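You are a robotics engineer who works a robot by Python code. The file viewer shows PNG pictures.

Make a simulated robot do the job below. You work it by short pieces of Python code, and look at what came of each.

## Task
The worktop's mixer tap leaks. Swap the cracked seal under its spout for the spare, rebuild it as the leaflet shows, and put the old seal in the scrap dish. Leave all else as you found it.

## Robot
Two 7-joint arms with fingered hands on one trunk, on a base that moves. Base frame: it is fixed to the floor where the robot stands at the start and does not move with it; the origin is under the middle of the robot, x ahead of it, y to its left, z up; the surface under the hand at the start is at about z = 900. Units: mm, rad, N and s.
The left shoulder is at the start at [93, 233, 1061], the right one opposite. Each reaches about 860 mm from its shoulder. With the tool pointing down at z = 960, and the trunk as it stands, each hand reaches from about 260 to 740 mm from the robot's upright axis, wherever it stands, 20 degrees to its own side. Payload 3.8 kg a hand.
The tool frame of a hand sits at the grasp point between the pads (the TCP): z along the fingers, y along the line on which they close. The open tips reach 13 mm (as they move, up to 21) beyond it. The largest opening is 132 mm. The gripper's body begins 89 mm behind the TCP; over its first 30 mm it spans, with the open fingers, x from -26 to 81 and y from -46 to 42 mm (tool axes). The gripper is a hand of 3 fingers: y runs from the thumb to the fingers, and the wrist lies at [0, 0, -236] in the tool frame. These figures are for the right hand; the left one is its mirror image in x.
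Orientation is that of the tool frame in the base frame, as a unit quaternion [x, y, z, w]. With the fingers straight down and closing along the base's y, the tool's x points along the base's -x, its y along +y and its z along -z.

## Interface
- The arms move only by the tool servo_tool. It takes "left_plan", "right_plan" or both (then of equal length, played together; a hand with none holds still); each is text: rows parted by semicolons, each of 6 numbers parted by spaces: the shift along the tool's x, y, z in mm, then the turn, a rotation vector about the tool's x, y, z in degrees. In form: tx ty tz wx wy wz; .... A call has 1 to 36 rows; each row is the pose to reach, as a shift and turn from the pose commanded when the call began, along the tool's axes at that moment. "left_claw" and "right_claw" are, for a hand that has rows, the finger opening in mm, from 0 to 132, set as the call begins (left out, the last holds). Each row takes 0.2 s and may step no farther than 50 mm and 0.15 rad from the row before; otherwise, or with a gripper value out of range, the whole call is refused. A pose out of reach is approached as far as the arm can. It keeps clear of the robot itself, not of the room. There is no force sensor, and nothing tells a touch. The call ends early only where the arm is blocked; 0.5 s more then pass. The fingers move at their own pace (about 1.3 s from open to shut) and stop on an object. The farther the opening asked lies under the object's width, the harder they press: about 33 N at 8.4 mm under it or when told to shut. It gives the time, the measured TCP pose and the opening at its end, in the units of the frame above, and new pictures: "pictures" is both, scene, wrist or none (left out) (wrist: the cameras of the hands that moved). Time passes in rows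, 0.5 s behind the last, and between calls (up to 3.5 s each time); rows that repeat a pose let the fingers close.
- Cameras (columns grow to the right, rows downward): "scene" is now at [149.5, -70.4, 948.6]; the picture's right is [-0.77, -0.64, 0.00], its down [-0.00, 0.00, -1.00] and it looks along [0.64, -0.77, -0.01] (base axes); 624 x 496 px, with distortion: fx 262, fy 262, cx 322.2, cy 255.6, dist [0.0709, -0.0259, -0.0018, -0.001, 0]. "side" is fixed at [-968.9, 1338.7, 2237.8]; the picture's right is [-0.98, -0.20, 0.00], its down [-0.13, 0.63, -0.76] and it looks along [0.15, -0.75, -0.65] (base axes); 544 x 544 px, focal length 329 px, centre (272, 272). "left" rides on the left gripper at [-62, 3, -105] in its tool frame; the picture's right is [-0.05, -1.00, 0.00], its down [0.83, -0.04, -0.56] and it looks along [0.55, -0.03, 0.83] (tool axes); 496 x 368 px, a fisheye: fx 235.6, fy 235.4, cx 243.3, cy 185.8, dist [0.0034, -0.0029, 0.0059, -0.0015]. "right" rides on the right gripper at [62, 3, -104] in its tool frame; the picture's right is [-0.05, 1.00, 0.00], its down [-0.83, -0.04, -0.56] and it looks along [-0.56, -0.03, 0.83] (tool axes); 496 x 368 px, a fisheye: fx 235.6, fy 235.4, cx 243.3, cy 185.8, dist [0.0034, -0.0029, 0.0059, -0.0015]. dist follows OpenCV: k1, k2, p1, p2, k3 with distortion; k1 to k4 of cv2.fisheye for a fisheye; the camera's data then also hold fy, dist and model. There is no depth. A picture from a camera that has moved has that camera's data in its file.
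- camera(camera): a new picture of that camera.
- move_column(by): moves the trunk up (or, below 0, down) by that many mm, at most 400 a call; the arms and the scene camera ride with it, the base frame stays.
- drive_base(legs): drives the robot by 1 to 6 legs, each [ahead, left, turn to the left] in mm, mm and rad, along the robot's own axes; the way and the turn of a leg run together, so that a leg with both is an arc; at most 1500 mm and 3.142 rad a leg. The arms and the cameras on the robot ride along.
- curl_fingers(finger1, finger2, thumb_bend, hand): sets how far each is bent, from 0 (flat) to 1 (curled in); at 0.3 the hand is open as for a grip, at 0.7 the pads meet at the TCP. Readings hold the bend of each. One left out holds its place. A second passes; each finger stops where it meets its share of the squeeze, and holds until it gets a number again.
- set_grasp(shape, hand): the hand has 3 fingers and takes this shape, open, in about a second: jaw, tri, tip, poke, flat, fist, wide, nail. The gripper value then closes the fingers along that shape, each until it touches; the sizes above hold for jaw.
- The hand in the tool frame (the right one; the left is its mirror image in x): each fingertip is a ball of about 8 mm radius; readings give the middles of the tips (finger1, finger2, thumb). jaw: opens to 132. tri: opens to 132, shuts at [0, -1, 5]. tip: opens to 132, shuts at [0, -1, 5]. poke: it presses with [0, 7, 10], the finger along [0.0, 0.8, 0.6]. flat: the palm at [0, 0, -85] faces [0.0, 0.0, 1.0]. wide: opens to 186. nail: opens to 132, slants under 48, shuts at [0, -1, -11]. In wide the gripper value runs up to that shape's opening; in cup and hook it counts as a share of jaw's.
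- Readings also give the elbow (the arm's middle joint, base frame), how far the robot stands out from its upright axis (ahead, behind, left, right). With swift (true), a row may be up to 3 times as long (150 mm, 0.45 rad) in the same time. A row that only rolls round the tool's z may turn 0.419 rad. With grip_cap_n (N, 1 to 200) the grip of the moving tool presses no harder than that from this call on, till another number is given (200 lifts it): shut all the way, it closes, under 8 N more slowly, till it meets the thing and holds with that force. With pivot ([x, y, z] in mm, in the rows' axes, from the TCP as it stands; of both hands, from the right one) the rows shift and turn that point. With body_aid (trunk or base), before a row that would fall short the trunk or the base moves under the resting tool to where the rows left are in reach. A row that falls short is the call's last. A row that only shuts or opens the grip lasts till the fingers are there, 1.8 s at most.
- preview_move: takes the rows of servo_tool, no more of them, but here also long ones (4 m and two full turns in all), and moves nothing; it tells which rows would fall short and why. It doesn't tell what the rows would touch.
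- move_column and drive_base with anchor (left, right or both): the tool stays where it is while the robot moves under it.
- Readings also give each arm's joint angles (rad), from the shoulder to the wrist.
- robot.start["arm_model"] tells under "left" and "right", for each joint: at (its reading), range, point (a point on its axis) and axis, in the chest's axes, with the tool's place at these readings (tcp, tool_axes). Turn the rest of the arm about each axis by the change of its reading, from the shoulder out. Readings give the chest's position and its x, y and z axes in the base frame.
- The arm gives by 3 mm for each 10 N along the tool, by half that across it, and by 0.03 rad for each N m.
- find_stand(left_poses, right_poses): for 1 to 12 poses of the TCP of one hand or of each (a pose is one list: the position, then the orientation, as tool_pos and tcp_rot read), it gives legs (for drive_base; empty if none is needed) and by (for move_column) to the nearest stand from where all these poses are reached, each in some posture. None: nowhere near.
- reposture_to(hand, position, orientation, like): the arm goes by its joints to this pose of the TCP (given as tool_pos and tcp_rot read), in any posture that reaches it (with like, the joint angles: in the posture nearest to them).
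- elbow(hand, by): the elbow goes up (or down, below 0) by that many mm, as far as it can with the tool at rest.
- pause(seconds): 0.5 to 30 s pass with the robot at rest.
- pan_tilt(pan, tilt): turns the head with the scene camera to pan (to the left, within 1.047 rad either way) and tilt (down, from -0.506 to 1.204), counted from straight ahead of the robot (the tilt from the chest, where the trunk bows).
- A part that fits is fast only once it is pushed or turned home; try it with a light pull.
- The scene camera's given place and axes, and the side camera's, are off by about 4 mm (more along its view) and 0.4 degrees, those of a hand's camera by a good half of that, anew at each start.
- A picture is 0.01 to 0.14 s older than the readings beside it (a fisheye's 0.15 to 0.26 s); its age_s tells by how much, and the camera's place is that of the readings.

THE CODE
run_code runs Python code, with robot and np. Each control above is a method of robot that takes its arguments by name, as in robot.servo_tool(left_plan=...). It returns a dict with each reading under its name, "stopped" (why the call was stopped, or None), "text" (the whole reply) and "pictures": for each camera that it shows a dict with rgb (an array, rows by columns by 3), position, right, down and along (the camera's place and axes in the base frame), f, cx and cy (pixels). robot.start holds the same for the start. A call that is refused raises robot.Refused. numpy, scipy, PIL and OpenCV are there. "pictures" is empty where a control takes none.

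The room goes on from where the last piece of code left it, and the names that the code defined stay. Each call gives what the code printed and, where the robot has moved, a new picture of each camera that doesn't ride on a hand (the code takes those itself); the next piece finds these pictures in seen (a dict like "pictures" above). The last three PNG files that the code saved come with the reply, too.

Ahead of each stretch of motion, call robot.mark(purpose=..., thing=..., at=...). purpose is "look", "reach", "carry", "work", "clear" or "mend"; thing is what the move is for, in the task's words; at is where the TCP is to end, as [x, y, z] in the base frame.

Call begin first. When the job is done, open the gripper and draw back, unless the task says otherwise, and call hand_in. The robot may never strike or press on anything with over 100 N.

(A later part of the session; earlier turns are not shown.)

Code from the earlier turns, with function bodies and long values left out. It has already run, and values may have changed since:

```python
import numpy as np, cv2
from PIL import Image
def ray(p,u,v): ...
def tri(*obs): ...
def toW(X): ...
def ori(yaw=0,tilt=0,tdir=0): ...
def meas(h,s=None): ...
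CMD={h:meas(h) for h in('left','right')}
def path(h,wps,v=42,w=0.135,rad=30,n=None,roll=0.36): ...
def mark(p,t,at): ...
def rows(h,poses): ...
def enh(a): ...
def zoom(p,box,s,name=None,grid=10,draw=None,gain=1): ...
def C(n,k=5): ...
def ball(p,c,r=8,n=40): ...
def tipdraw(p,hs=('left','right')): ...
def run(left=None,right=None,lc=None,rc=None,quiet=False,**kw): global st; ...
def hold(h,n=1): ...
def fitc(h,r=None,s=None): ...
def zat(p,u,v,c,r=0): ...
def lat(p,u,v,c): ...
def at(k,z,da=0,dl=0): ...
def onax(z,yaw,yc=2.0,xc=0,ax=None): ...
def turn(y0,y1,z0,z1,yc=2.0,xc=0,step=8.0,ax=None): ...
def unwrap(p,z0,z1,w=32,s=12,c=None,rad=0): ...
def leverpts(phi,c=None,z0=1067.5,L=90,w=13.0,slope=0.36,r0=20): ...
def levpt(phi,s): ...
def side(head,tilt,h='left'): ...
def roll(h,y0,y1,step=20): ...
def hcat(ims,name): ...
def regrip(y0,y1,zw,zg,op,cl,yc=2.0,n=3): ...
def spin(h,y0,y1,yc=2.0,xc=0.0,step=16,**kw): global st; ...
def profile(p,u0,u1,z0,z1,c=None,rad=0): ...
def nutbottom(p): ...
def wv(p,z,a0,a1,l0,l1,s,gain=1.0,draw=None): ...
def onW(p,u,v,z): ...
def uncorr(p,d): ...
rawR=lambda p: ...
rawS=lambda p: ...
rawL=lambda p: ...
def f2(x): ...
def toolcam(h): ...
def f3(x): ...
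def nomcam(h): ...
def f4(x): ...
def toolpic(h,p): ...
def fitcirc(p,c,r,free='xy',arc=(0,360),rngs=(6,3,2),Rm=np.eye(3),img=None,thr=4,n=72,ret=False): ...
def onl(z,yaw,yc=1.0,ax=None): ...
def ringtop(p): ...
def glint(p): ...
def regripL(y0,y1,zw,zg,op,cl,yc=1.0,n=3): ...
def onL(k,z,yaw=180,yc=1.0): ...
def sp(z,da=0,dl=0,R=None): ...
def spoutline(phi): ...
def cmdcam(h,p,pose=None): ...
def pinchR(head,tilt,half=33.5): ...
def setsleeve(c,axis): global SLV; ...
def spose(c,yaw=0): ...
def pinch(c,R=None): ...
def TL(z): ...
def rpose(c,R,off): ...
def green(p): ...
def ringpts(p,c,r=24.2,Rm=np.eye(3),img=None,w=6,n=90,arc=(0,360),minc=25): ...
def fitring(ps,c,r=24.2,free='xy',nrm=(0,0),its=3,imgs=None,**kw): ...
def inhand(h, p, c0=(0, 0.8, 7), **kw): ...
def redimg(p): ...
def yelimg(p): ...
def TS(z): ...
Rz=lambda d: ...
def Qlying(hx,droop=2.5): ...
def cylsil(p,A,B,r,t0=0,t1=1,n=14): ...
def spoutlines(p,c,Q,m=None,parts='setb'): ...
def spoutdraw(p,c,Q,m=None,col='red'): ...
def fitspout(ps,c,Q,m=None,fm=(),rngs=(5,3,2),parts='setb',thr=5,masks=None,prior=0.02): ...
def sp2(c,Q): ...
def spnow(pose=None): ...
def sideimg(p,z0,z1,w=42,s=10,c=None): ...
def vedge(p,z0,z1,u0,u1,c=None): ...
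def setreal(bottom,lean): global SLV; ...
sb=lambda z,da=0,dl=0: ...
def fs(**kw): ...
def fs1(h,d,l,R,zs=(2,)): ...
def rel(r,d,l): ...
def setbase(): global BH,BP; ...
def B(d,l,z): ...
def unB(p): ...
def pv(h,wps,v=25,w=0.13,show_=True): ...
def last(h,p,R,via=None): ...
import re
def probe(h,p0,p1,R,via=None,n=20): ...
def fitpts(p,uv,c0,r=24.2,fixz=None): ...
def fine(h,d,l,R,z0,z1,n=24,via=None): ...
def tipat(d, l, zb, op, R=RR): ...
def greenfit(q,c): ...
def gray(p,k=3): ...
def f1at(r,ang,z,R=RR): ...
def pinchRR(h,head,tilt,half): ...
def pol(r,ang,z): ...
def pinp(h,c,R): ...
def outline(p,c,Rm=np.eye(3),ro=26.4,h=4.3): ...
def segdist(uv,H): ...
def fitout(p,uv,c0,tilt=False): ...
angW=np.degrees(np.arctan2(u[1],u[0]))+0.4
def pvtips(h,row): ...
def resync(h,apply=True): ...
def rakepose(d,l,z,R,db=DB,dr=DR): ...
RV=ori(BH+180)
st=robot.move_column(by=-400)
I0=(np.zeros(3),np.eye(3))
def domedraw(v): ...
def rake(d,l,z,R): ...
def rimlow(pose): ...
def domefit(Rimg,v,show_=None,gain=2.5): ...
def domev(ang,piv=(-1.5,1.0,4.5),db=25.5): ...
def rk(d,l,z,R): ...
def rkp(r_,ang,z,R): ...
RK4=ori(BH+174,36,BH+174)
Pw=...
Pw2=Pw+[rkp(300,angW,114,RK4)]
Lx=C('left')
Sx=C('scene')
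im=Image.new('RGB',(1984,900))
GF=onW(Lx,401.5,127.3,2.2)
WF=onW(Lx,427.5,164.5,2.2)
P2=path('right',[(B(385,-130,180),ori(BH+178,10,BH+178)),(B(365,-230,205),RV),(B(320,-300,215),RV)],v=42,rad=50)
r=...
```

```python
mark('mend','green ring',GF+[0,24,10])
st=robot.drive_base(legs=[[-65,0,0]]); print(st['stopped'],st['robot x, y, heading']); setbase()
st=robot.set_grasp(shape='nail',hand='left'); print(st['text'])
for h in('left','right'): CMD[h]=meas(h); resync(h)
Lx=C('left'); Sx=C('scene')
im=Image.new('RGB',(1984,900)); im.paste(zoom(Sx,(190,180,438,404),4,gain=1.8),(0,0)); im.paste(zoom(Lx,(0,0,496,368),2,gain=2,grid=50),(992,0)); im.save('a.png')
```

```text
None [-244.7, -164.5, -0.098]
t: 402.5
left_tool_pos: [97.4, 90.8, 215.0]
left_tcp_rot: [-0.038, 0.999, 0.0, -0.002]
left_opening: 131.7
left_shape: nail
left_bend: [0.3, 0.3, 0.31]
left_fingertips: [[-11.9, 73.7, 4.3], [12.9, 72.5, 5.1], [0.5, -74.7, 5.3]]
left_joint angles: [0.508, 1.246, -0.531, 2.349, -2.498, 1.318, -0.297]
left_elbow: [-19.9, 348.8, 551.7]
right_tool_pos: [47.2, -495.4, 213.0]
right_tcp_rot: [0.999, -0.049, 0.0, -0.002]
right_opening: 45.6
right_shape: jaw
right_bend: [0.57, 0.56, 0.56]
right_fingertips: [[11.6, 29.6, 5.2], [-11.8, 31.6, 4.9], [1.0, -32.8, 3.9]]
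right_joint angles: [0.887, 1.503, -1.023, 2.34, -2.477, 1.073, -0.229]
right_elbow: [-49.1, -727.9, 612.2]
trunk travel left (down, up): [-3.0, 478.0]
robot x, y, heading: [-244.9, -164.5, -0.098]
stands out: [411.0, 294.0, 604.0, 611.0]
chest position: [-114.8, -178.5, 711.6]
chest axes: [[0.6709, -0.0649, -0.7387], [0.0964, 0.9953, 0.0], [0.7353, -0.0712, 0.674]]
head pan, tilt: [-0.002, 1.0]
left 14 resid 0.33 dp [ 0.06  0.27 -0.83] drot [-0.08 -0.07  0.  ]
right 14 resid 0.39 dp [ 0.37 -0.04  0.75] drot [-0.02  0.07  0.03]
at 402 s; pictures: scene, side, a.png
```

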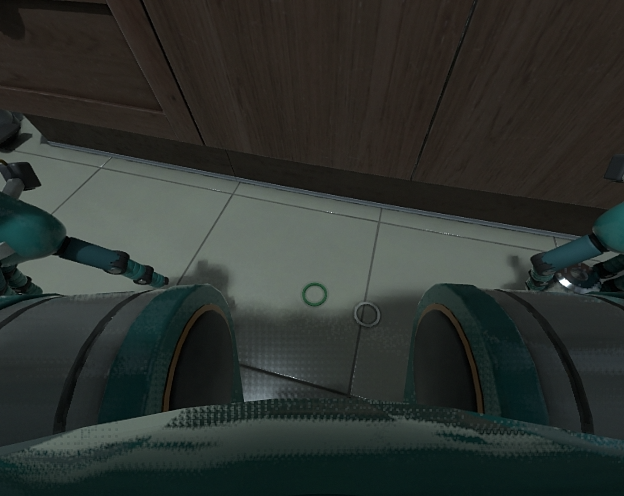

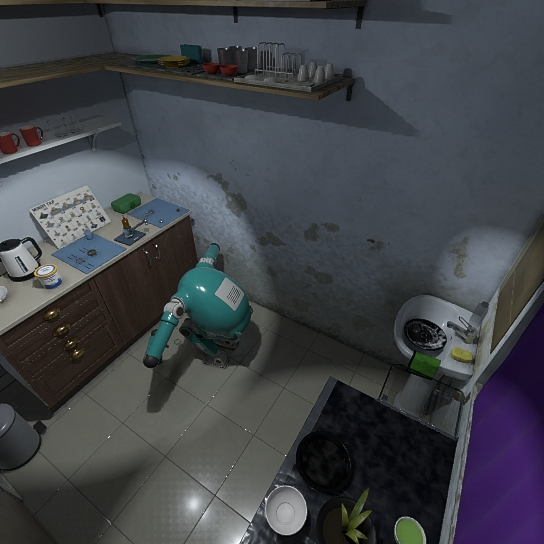

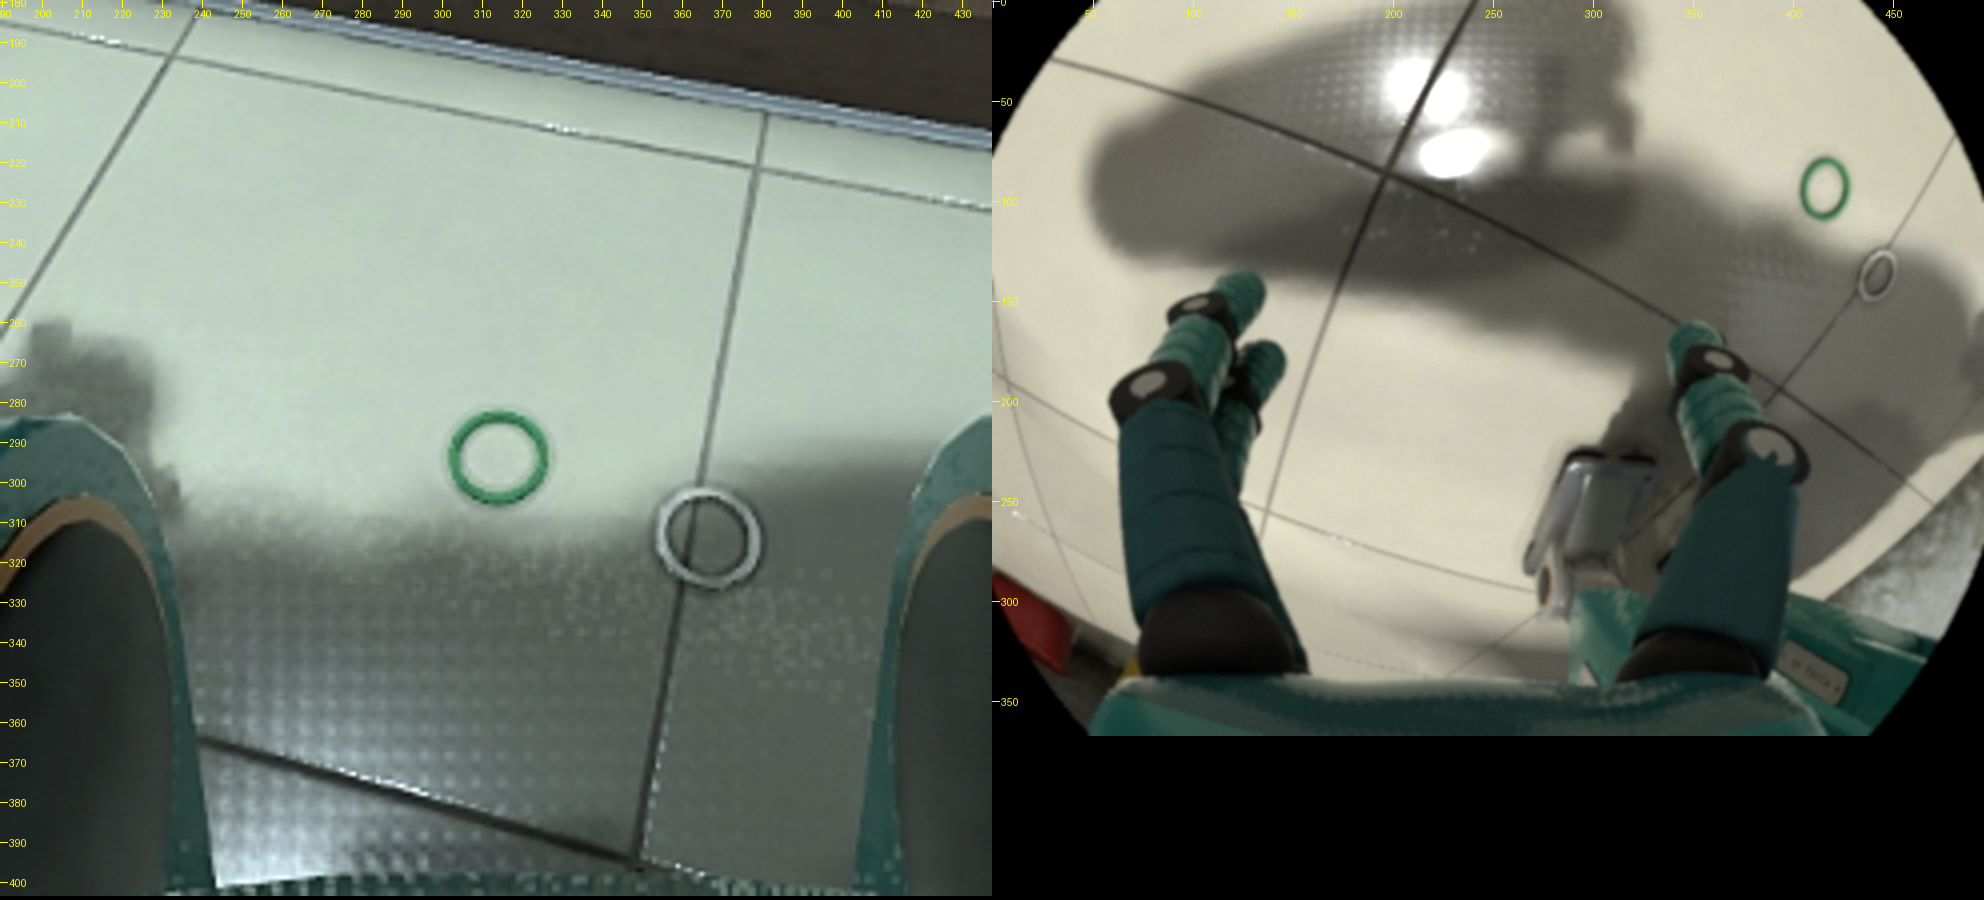

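```python
GF=onW(Lx,415.7,93.5,2.2); WF=onW(Lx,442.3,137,2.2); print(unB(GF),unB(WF),unB(onW(Sx,313.9,293.7,2.2)),unB(onW(Sx,366.5,313.8,2.2)))
RN=ori(BH); yv=RN[:,1]; print(yv)
tg=GF+yv*24+[0,0,45]
P=path('left',[(B(390,190,170),RN),(tg+[0,0,2],RN)],v=40,rad=60)+[(tg,RN)]
r=robot.preview_move(left_plan=rows('left',P)); print(r['text']); assert r['text'].startswith('every row')
run(left=P,lc=16)
Lx=C('left'); Sx=C('scene'); q=cmdcam('left',Lx)
im=Image.new('RGB',(1984,900)); im.paste(zoom(Sx,(240,220,364,332),8,gain=1.5),(0,0)); im.paste(zoom(q,(124,40,372,264),4,gain=1.5,grid=20),(992,0)); im.save('a.png')
```

```text
[402.537  22.767   2.2  ] [357.731 -86.966   2.2  ] [402.559  17.877   2.2  ] [357.94  -90.415   2.2  ]
[-0.254  0.967  0.   ]
every row is in reach
left fingertips at the last pose, as now bent (base frame): [[179.0, -85.0, 42.0], [155.0, -84.0, 42.0], [153.0, -232.0, 42.0]]
t 405.0 rows 10
left pos [204.4 -93.3  46.8] err [-0.8 -1.5 -0.4] rot err(W,deg) [0.07 0.14 0.23] open 18.6 nail 
   tips [[-11.9, 16.2, -11.4], [12.1, 15.9, -11.4], [0.0, -18.9, -11.6]] J [1.143, 0.454, -1.058, 1.417, -2.695, 1.274, -0.38] elbow [ 29. 123. 402.]
at 405 s; pictures: scene, side, a.png
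```

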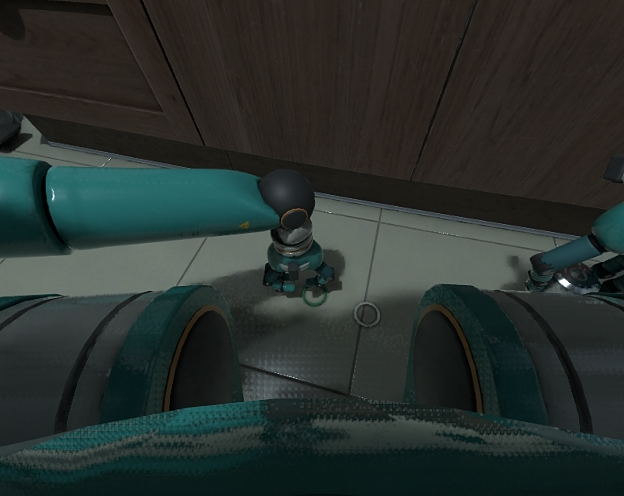

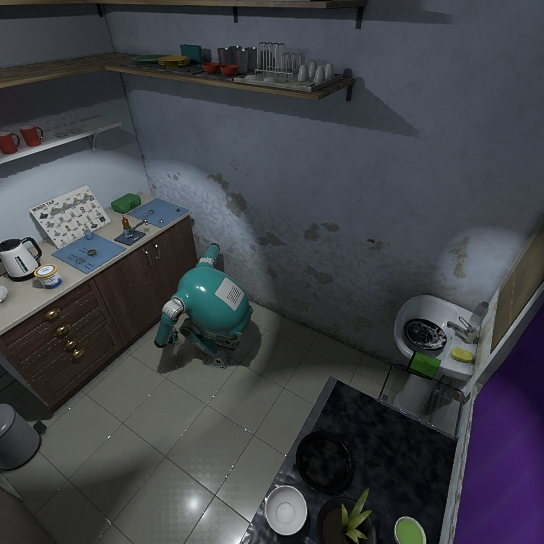

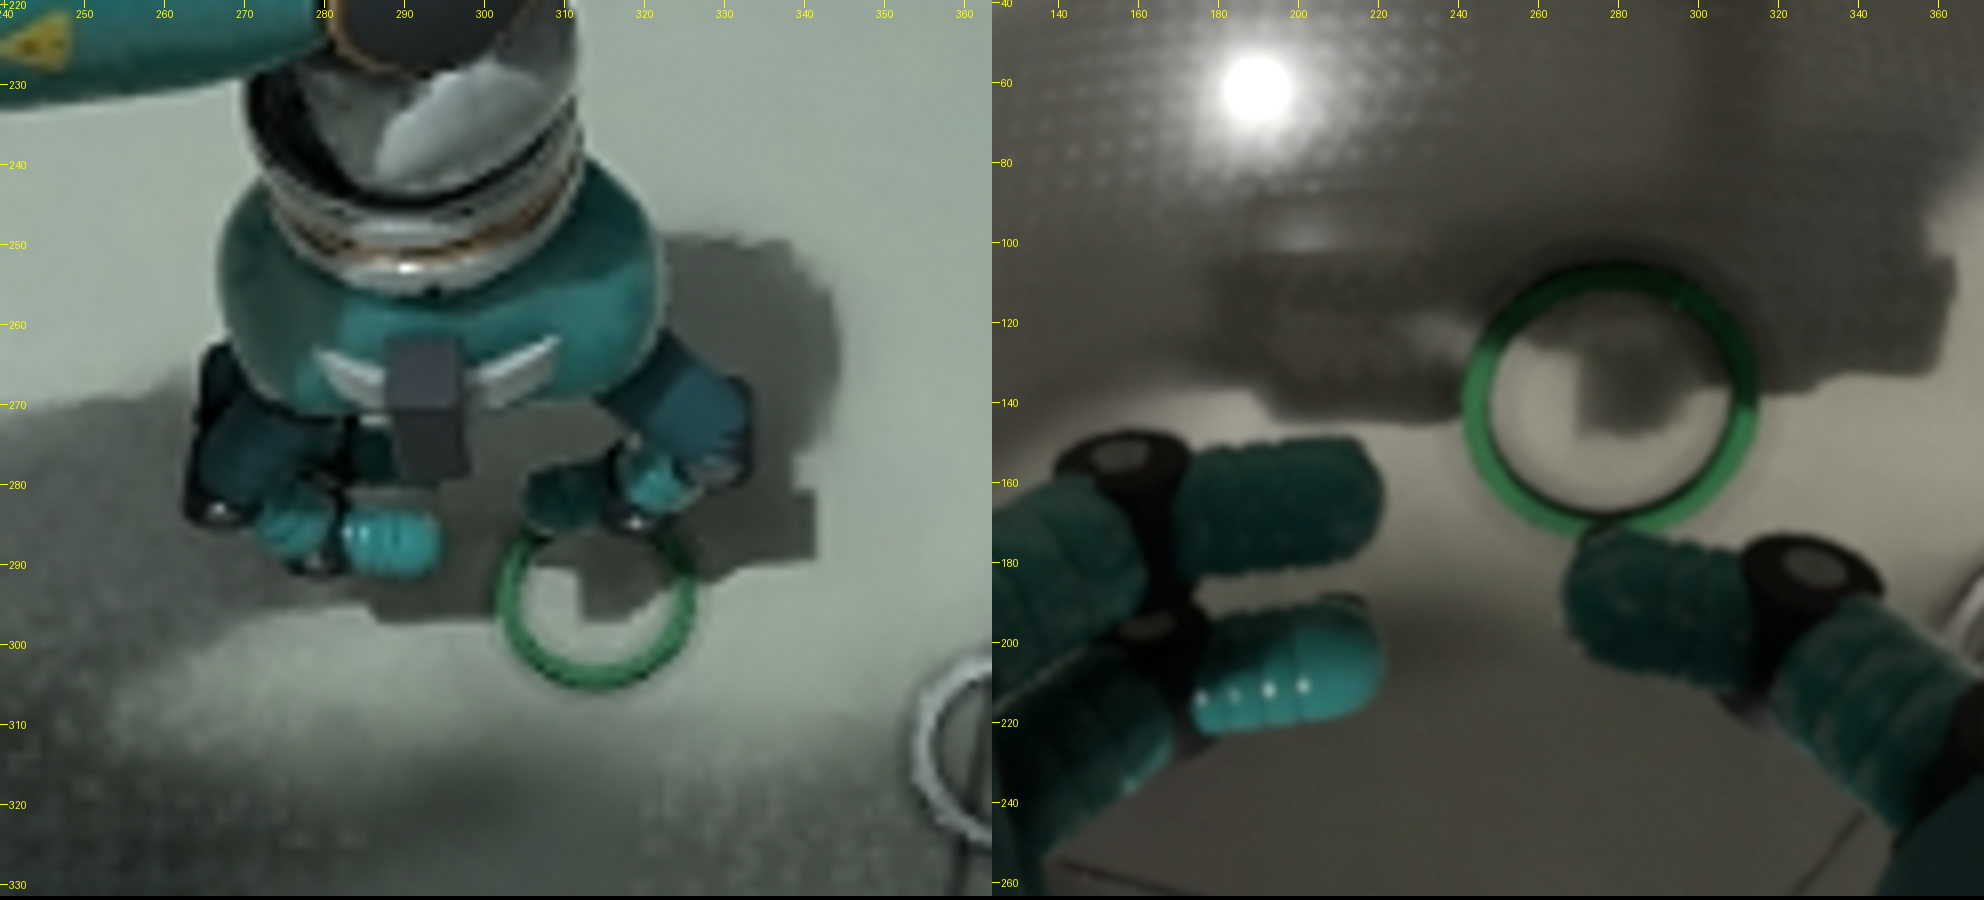

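```python
for pp_,nm_ in((q,'cmd'),(Lx,'meas')):
    print(nm_,fitring(pp_,GF,free='xyz',w=6,minc=8,imgs=[np.clip(green(pp_),0,255)]), fitring(pp_,GF,free='xy',w=6,minc=8,imgs=[np.clip(green(pp_),0,255)]))
print(GF,CMD['left'][0],meas('left')[0])
L2x=C('left',8)
zoom(L2x,(160,140,340,240),10,'a.png',gain=3.5)
```

```text
cmd ({'x': 213.05, 'y': -118.65, 'z': 1.1, 'r': 24.2, 'p': 0.0, 'q': 0.0}, [88], 0.15) ({'x': 213.47, 'y': -118.37, 'z': 2.2, 'r': 24.2, 'p': 0.0, 'q': 0.0}, [88], 0.21)
meas ({'x': 211.67, 'y': -118.2, 'z': 1.81, 'r': 24.2, 'p': 0.0, 'q': 0.0}, [88], 0.14) ({'x': 211.84, 'y': -118.1, 'z': 2.2, 'r': 24.2, 'p': 0.0, 'q': 0.0}, [88], 0.15)
[ 211.266 -114.962    2.2  ] [205.166 -91.75   47.2  ] [204.366 -93.281  46.8  ]
at 405 s; pictures: a.png
```

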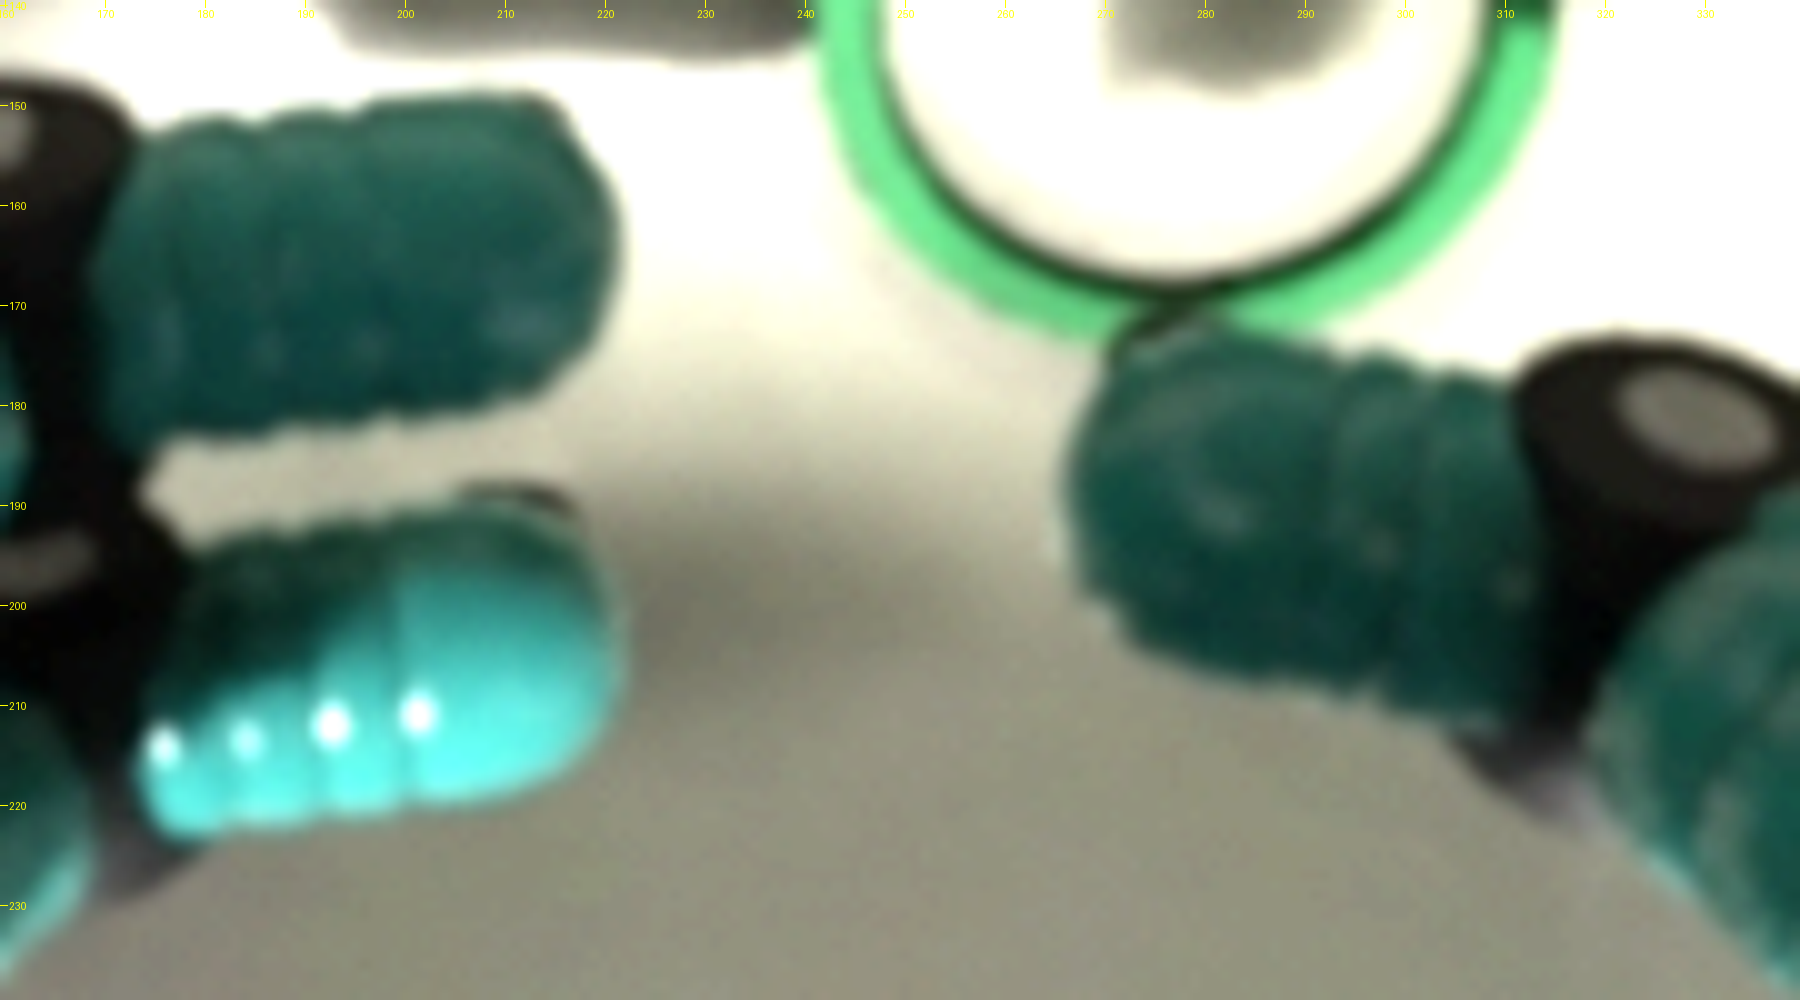

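```python
qt=cmdcam('left',L2x,I0)
def onx(p,u,v,x):
    o,d=ray(p,u,v); o=toW(o); d=toW(d); return o+d*(x-o[0])/d[0]
for x in(-6,-4,-2): print(x,onx(qt,276,170.5,x).round(1),onx(qt,271,174,x+2).round(1),'f2',onx(qt,212,188,12+x).round(1),onx(qt,217,190.5,14+x).round(1))
GF=np.array([212.7,-118.4,2.2])
tg=np.array([GF[0],GF[1],22])+RN[:,1]*0.9
P=path('left',[(tg+[0,0,1.5],RN)],v=14)+[(tg,RN)]
run(left=P,lc=56)
Lx=C('left',8); q=cmdcam('left',Lx)
print(fitring(q,GF,free='xyz',w=6,minc=8,imgs=[np.clip(green(q),0,255)]))
zoom(q,(140,100,360,240),8,'a.png',gain=2.5)
```

```text
-6 [ -6.  -19.   -2.8] [ -4.  -16.7  -3.1] f2 [ 6.  13.3 -3. ] [ 8.  10.7 -2.3]
-4 [ -4.  -19.7   0.7] [ -2.  -17.3   0.2] f2 [ 8.  13.6 -0.2] [10.  11.   0.5]
-2 [ -2.  -20.4   4.2] [  0.  -17.9   3.6] f2 [10.  14.   2.7] [12.  11.3  3.3]
t 406.6 rows 5
left pos [ 212.1 -117.7   24.1] err [-0.3 -0.2  2.1] rot err(W,deg) [-0.03  0.11  0.23] open 55.9 nail 
   tips [[-12.2, 35.8, -4.9], [12.3, 36.4, -4.2], [-0.2, -36.8, -5.3]] J [1.218, 0.368, -1.152, 1.236, -2.66, 1.175, -0.344] elbow [ 54.  91. 398.]
({'x': 211.53, 'y': -119.02, 'z': 0.06, 'r': 24.2, 'p': 0.0, 'q': 0.0}, [88], 0.18)
at 407 s; pictures: scene, side, a.png
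```

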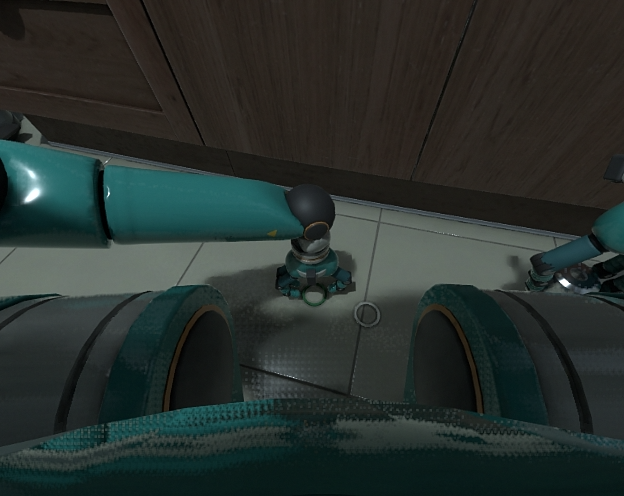

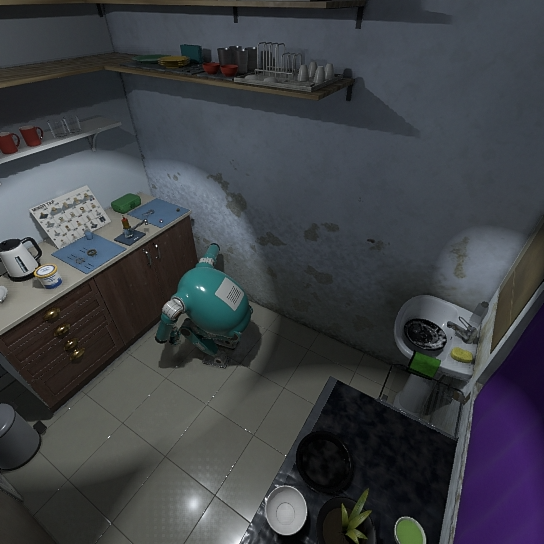

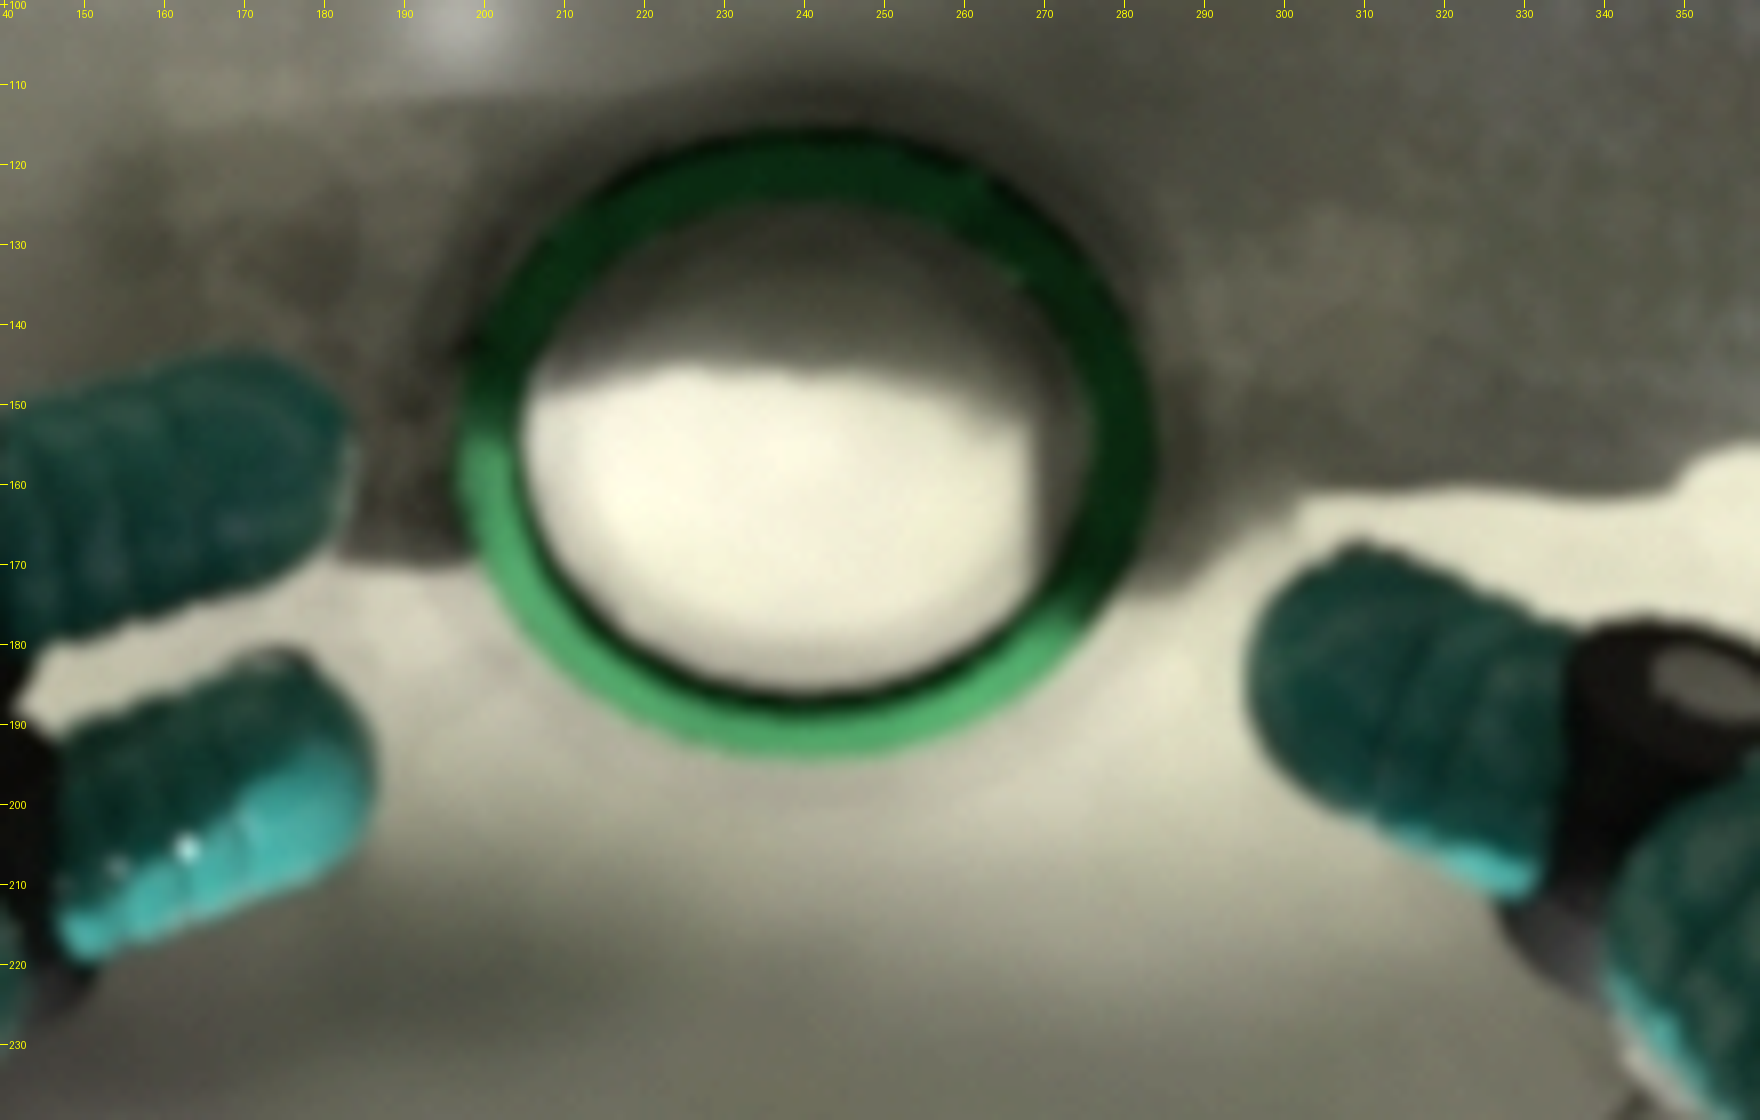

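```python
mark('mend','green ring',[211.5,-119,0])
GF=np.array([211.5,-119.0,2.2]); tg=np.array([GF[0],GF[1],0])-RN[:,1]*0.8
P=[(tg+[0,0,z_],RN) for z_ in (18,12,7,4,3)]
run(left=P,lc=50)
Lx=C('left',8); q=cmdcam('left',Lx)
print(inhand('left',Lx,c0=(0,0.8,3),w=6,minc=6,imgs=[np.clip(green(Lx),0,255)]))
zoom(q,(140,110,360,250),8,'a.png',gain=2.5)
```

```text
t 408.0 rows 5
left pos [ 213.3 -118.9    3.8] err [1.6 0.9 0.8] rot err(W,deg) [-0.03  0.11  0.23] open 49.8 nail 
   tips [[-13.0, 33.3, -9.3], [12.4, 32.3, -8.9], [-0.3, -34.3, -11.7]] J [1.251, 0.342, -1.223, 1.134, -2.623, 1.093, -0.323] elbow [ 61.  83. 403.]
(array([-0.53,  0.65,  1.74]), array([ 0.65, -0.44]), ([90], 0.24))
at 408 s; pictures: scene, side, a.png
```

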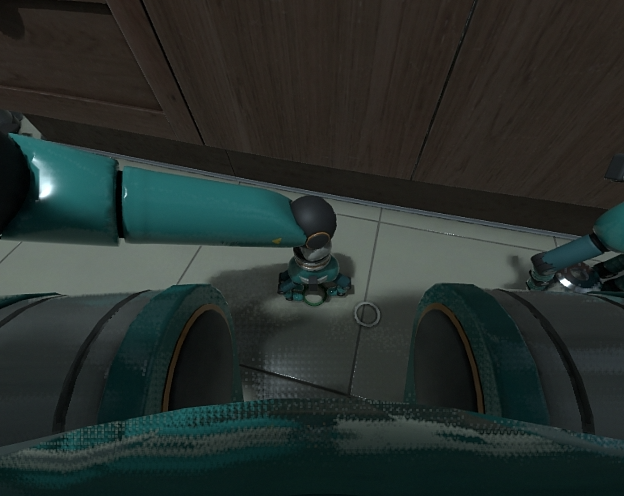

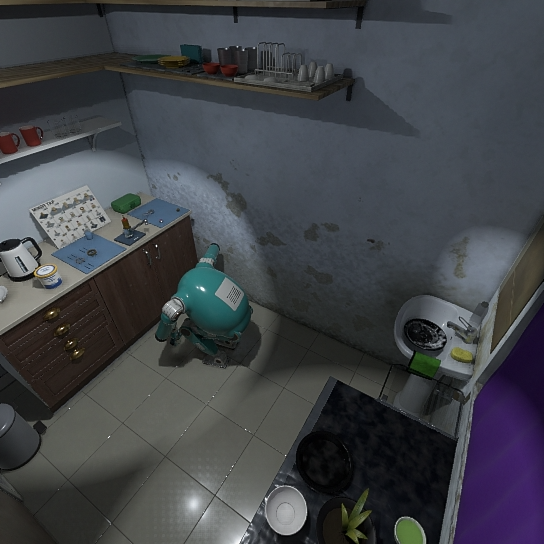

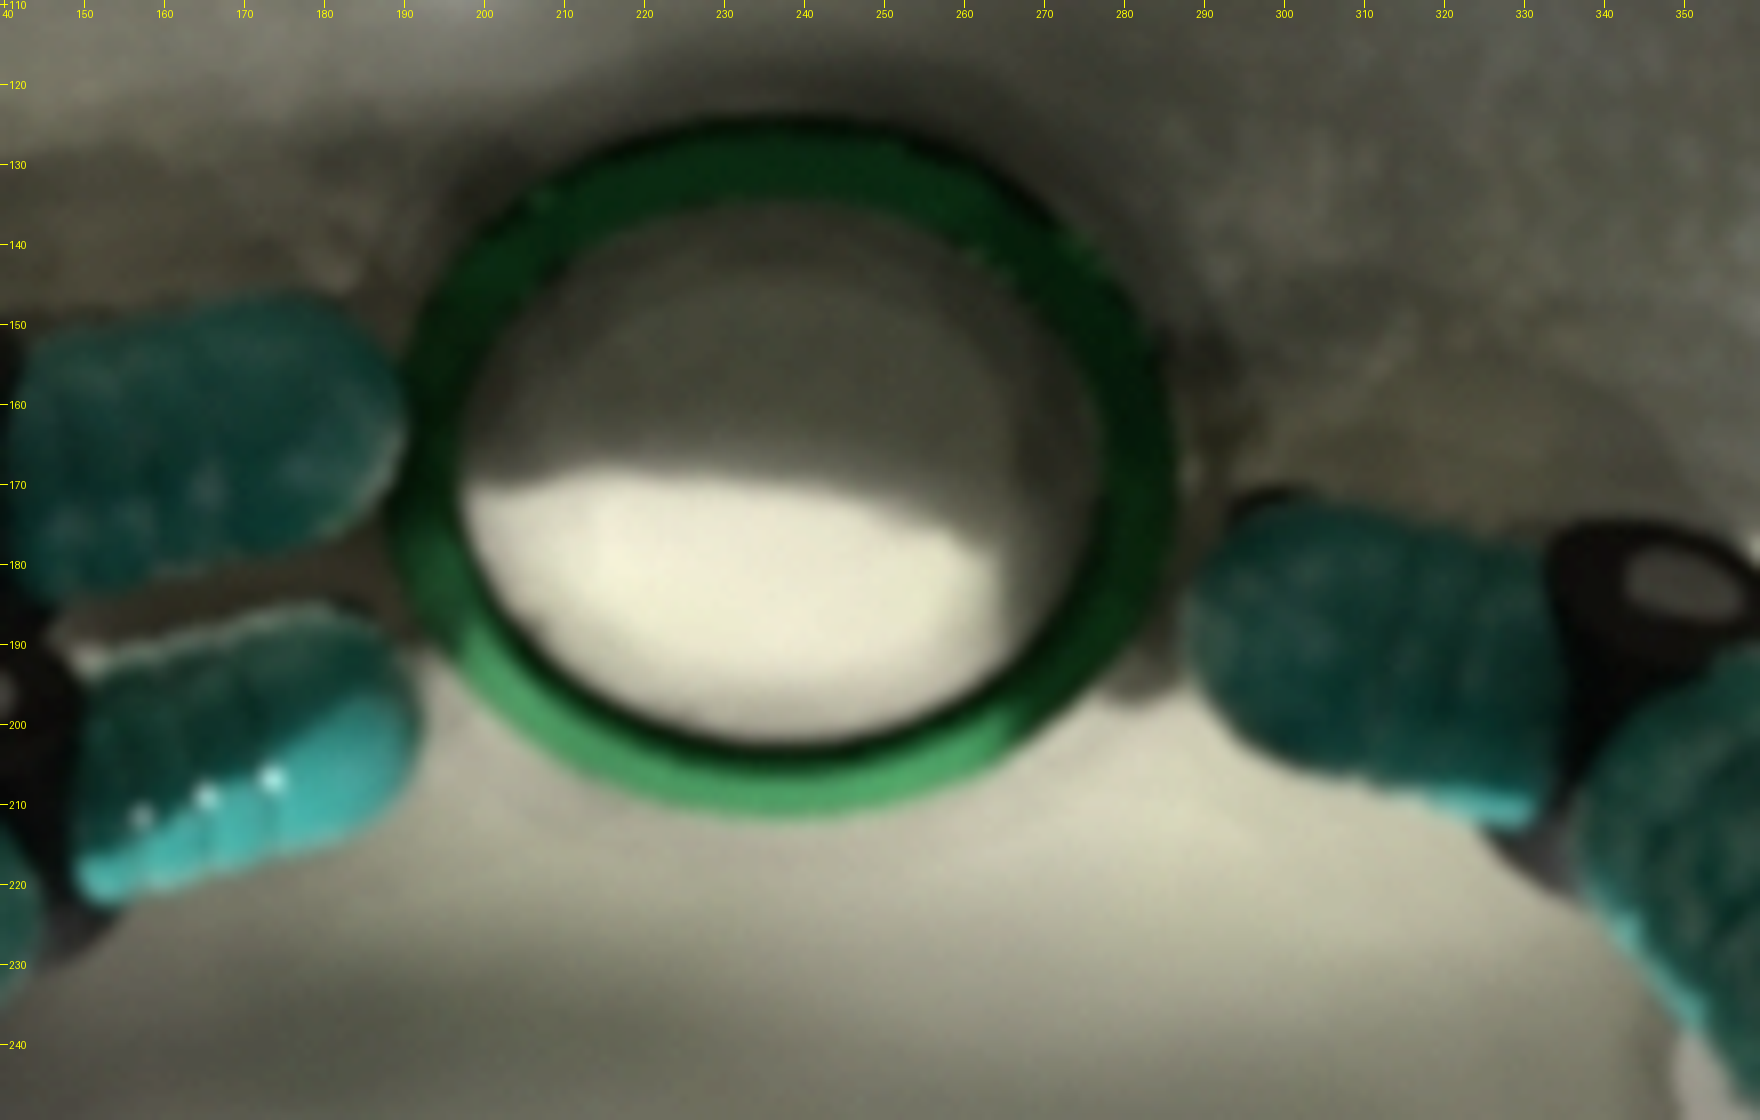

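```python
P=[(tg+[0,0,z_],RN) for z_ in (1,-1.5,-3.3)]
run(left=P,lc=46.5)
run(left=hold('left',3),lc=34,grip_cap_n=6); print(st['right_opening'],st['right_fingertips'])
Lx=C('left',8); q=cmdcam('left',Lx)
print(inhand('left',Lx,c0=(0,0.8,-3),w=6,minc=6,imgs=[np.clip(green(Lx),0,255)]))
zoom(q,(140,110,360,250),8,'a.png',gain=2.5)
```

```text
t 409.1 rows 3
left pos [ 211.7 -120.2   -2.8] err [-0.  -0.4  0.5] rot err(W,deg) [0.07 0.14 0.23] open 47.9 nail 
   tips [[-11.6, 31.4, -11.0], [11.9, 32.5, -10.9], [0.7, -33.1, -12.5]] J [1.253, 0.326, -1.225, 1.098, -2.623, 1.072, -0.33] elbow [ 62.  78. 397.]
t 409.8 rows 3
left pos [ 211.7 -120.6   -2.8] err [ 0.  -0.9  0.5] rot err(W,deg) [-0.03  0.11  0.23] open 44.1 nail 
   tips [[-11.6, 31.4, -11.0], [12.3, 29.3, -11.0], [-0.1, -30.6, -11.7]] J [1.253, 0.326, -1.225, 1.098, -2.621, 1.07, -0.332] elbow [ 62.  78. 397.]
45.6 [[11.6, 29.6, 5.2], [-12.2, 31.1, 5.8], [1.0, -32.8, 3.9]]
(array([ 1.73, -0.01,  0.81]), array([-1.41,  5.74]), ([81], 0.35))
at 410 s; pictures: scene, side, a.png
```

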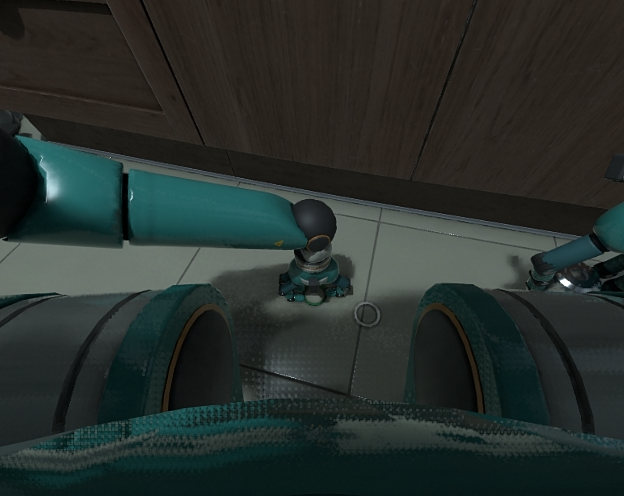

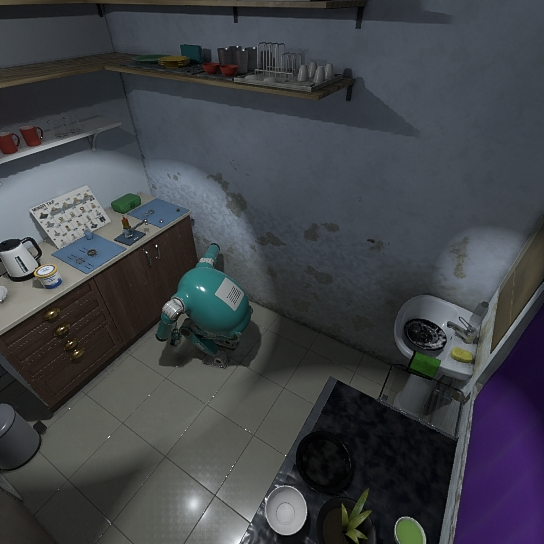

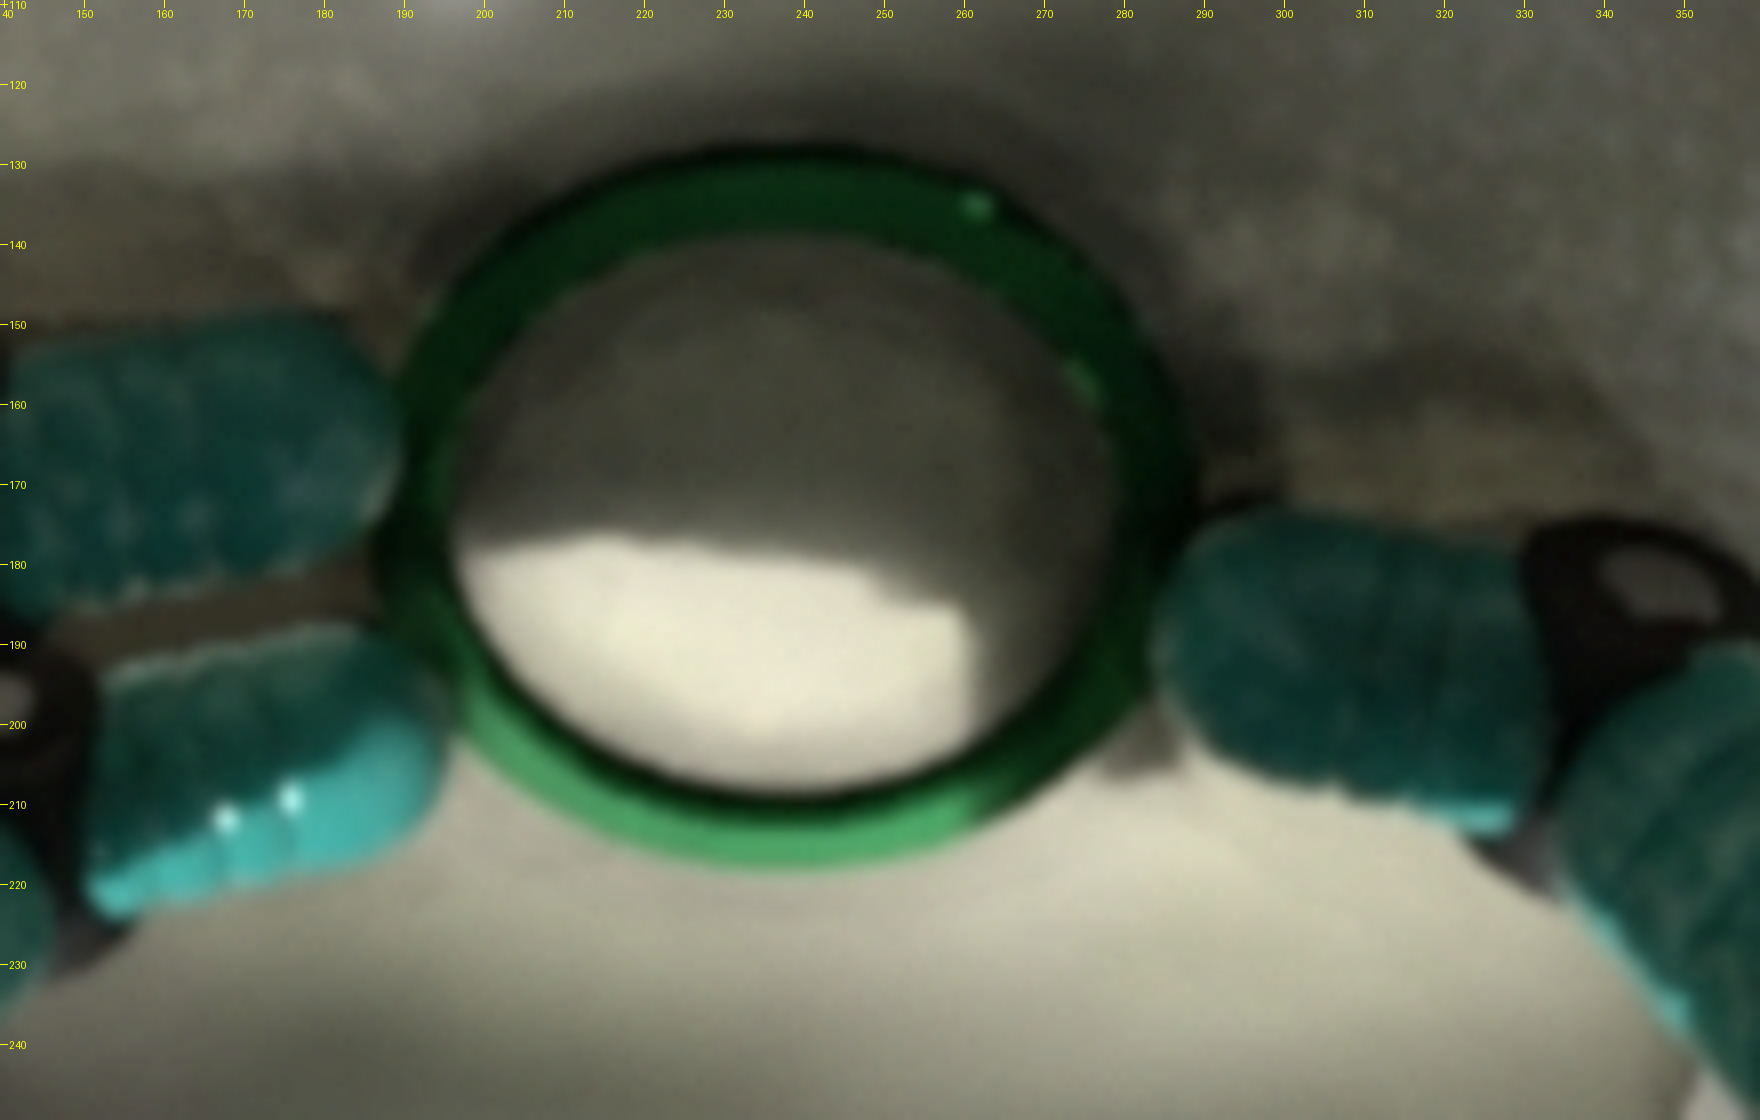

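```python
P=[(tg+[0,0,z_],RN) for z_ in (-3.3,1,8,16,24,32,36)]
run(left=P); print(st['right_opening'],st['right_fingertips'])
Lx=C('left',8); q=cmdcam('left',Lx); Sx=C('scene')
print(inhand('left',Lx,c0=(0,0.8,-4),w=6,minc=6,imgs=[np.clip(green(Lx),0,255)]))
im=Image.new('RGB',(1984,900)); im.paste(zoom(Sx,(270,240,354,340),8,gain=1.5),(0,0)); im.paste(zoom(q,(140,100,360,250),6,gain=2.5),(672,0)); im.save('a.png')
```

```text
t 411.6 rows 7
left pos [ 212.1 -120.7   37.3] err [ 0.4 -0.9  1.3] rot err(W,deg) [0.07 0.14 0.23] open 43.0 nail 
   tips [[-12.0, 31.4, -10.4], [12.3, 29.3, -11.0], [-0.5, -30.5, -12.0]] J [1.257, 0.403, -1.215, 1.306, -2.62, 1.199, -0.276] elbow [ 62. 105. 406.]
45.6 [[11.6, 29.6, 5.2], [-12.2, 31.1, 5.8], [1.0, -32.8, 3.9]]
(array([2.55, 1.34, 7.83]), array([ 6.2 , 23.31]), ([59], 0.45))
at 412 s; pictures: scene, side, a.png
```

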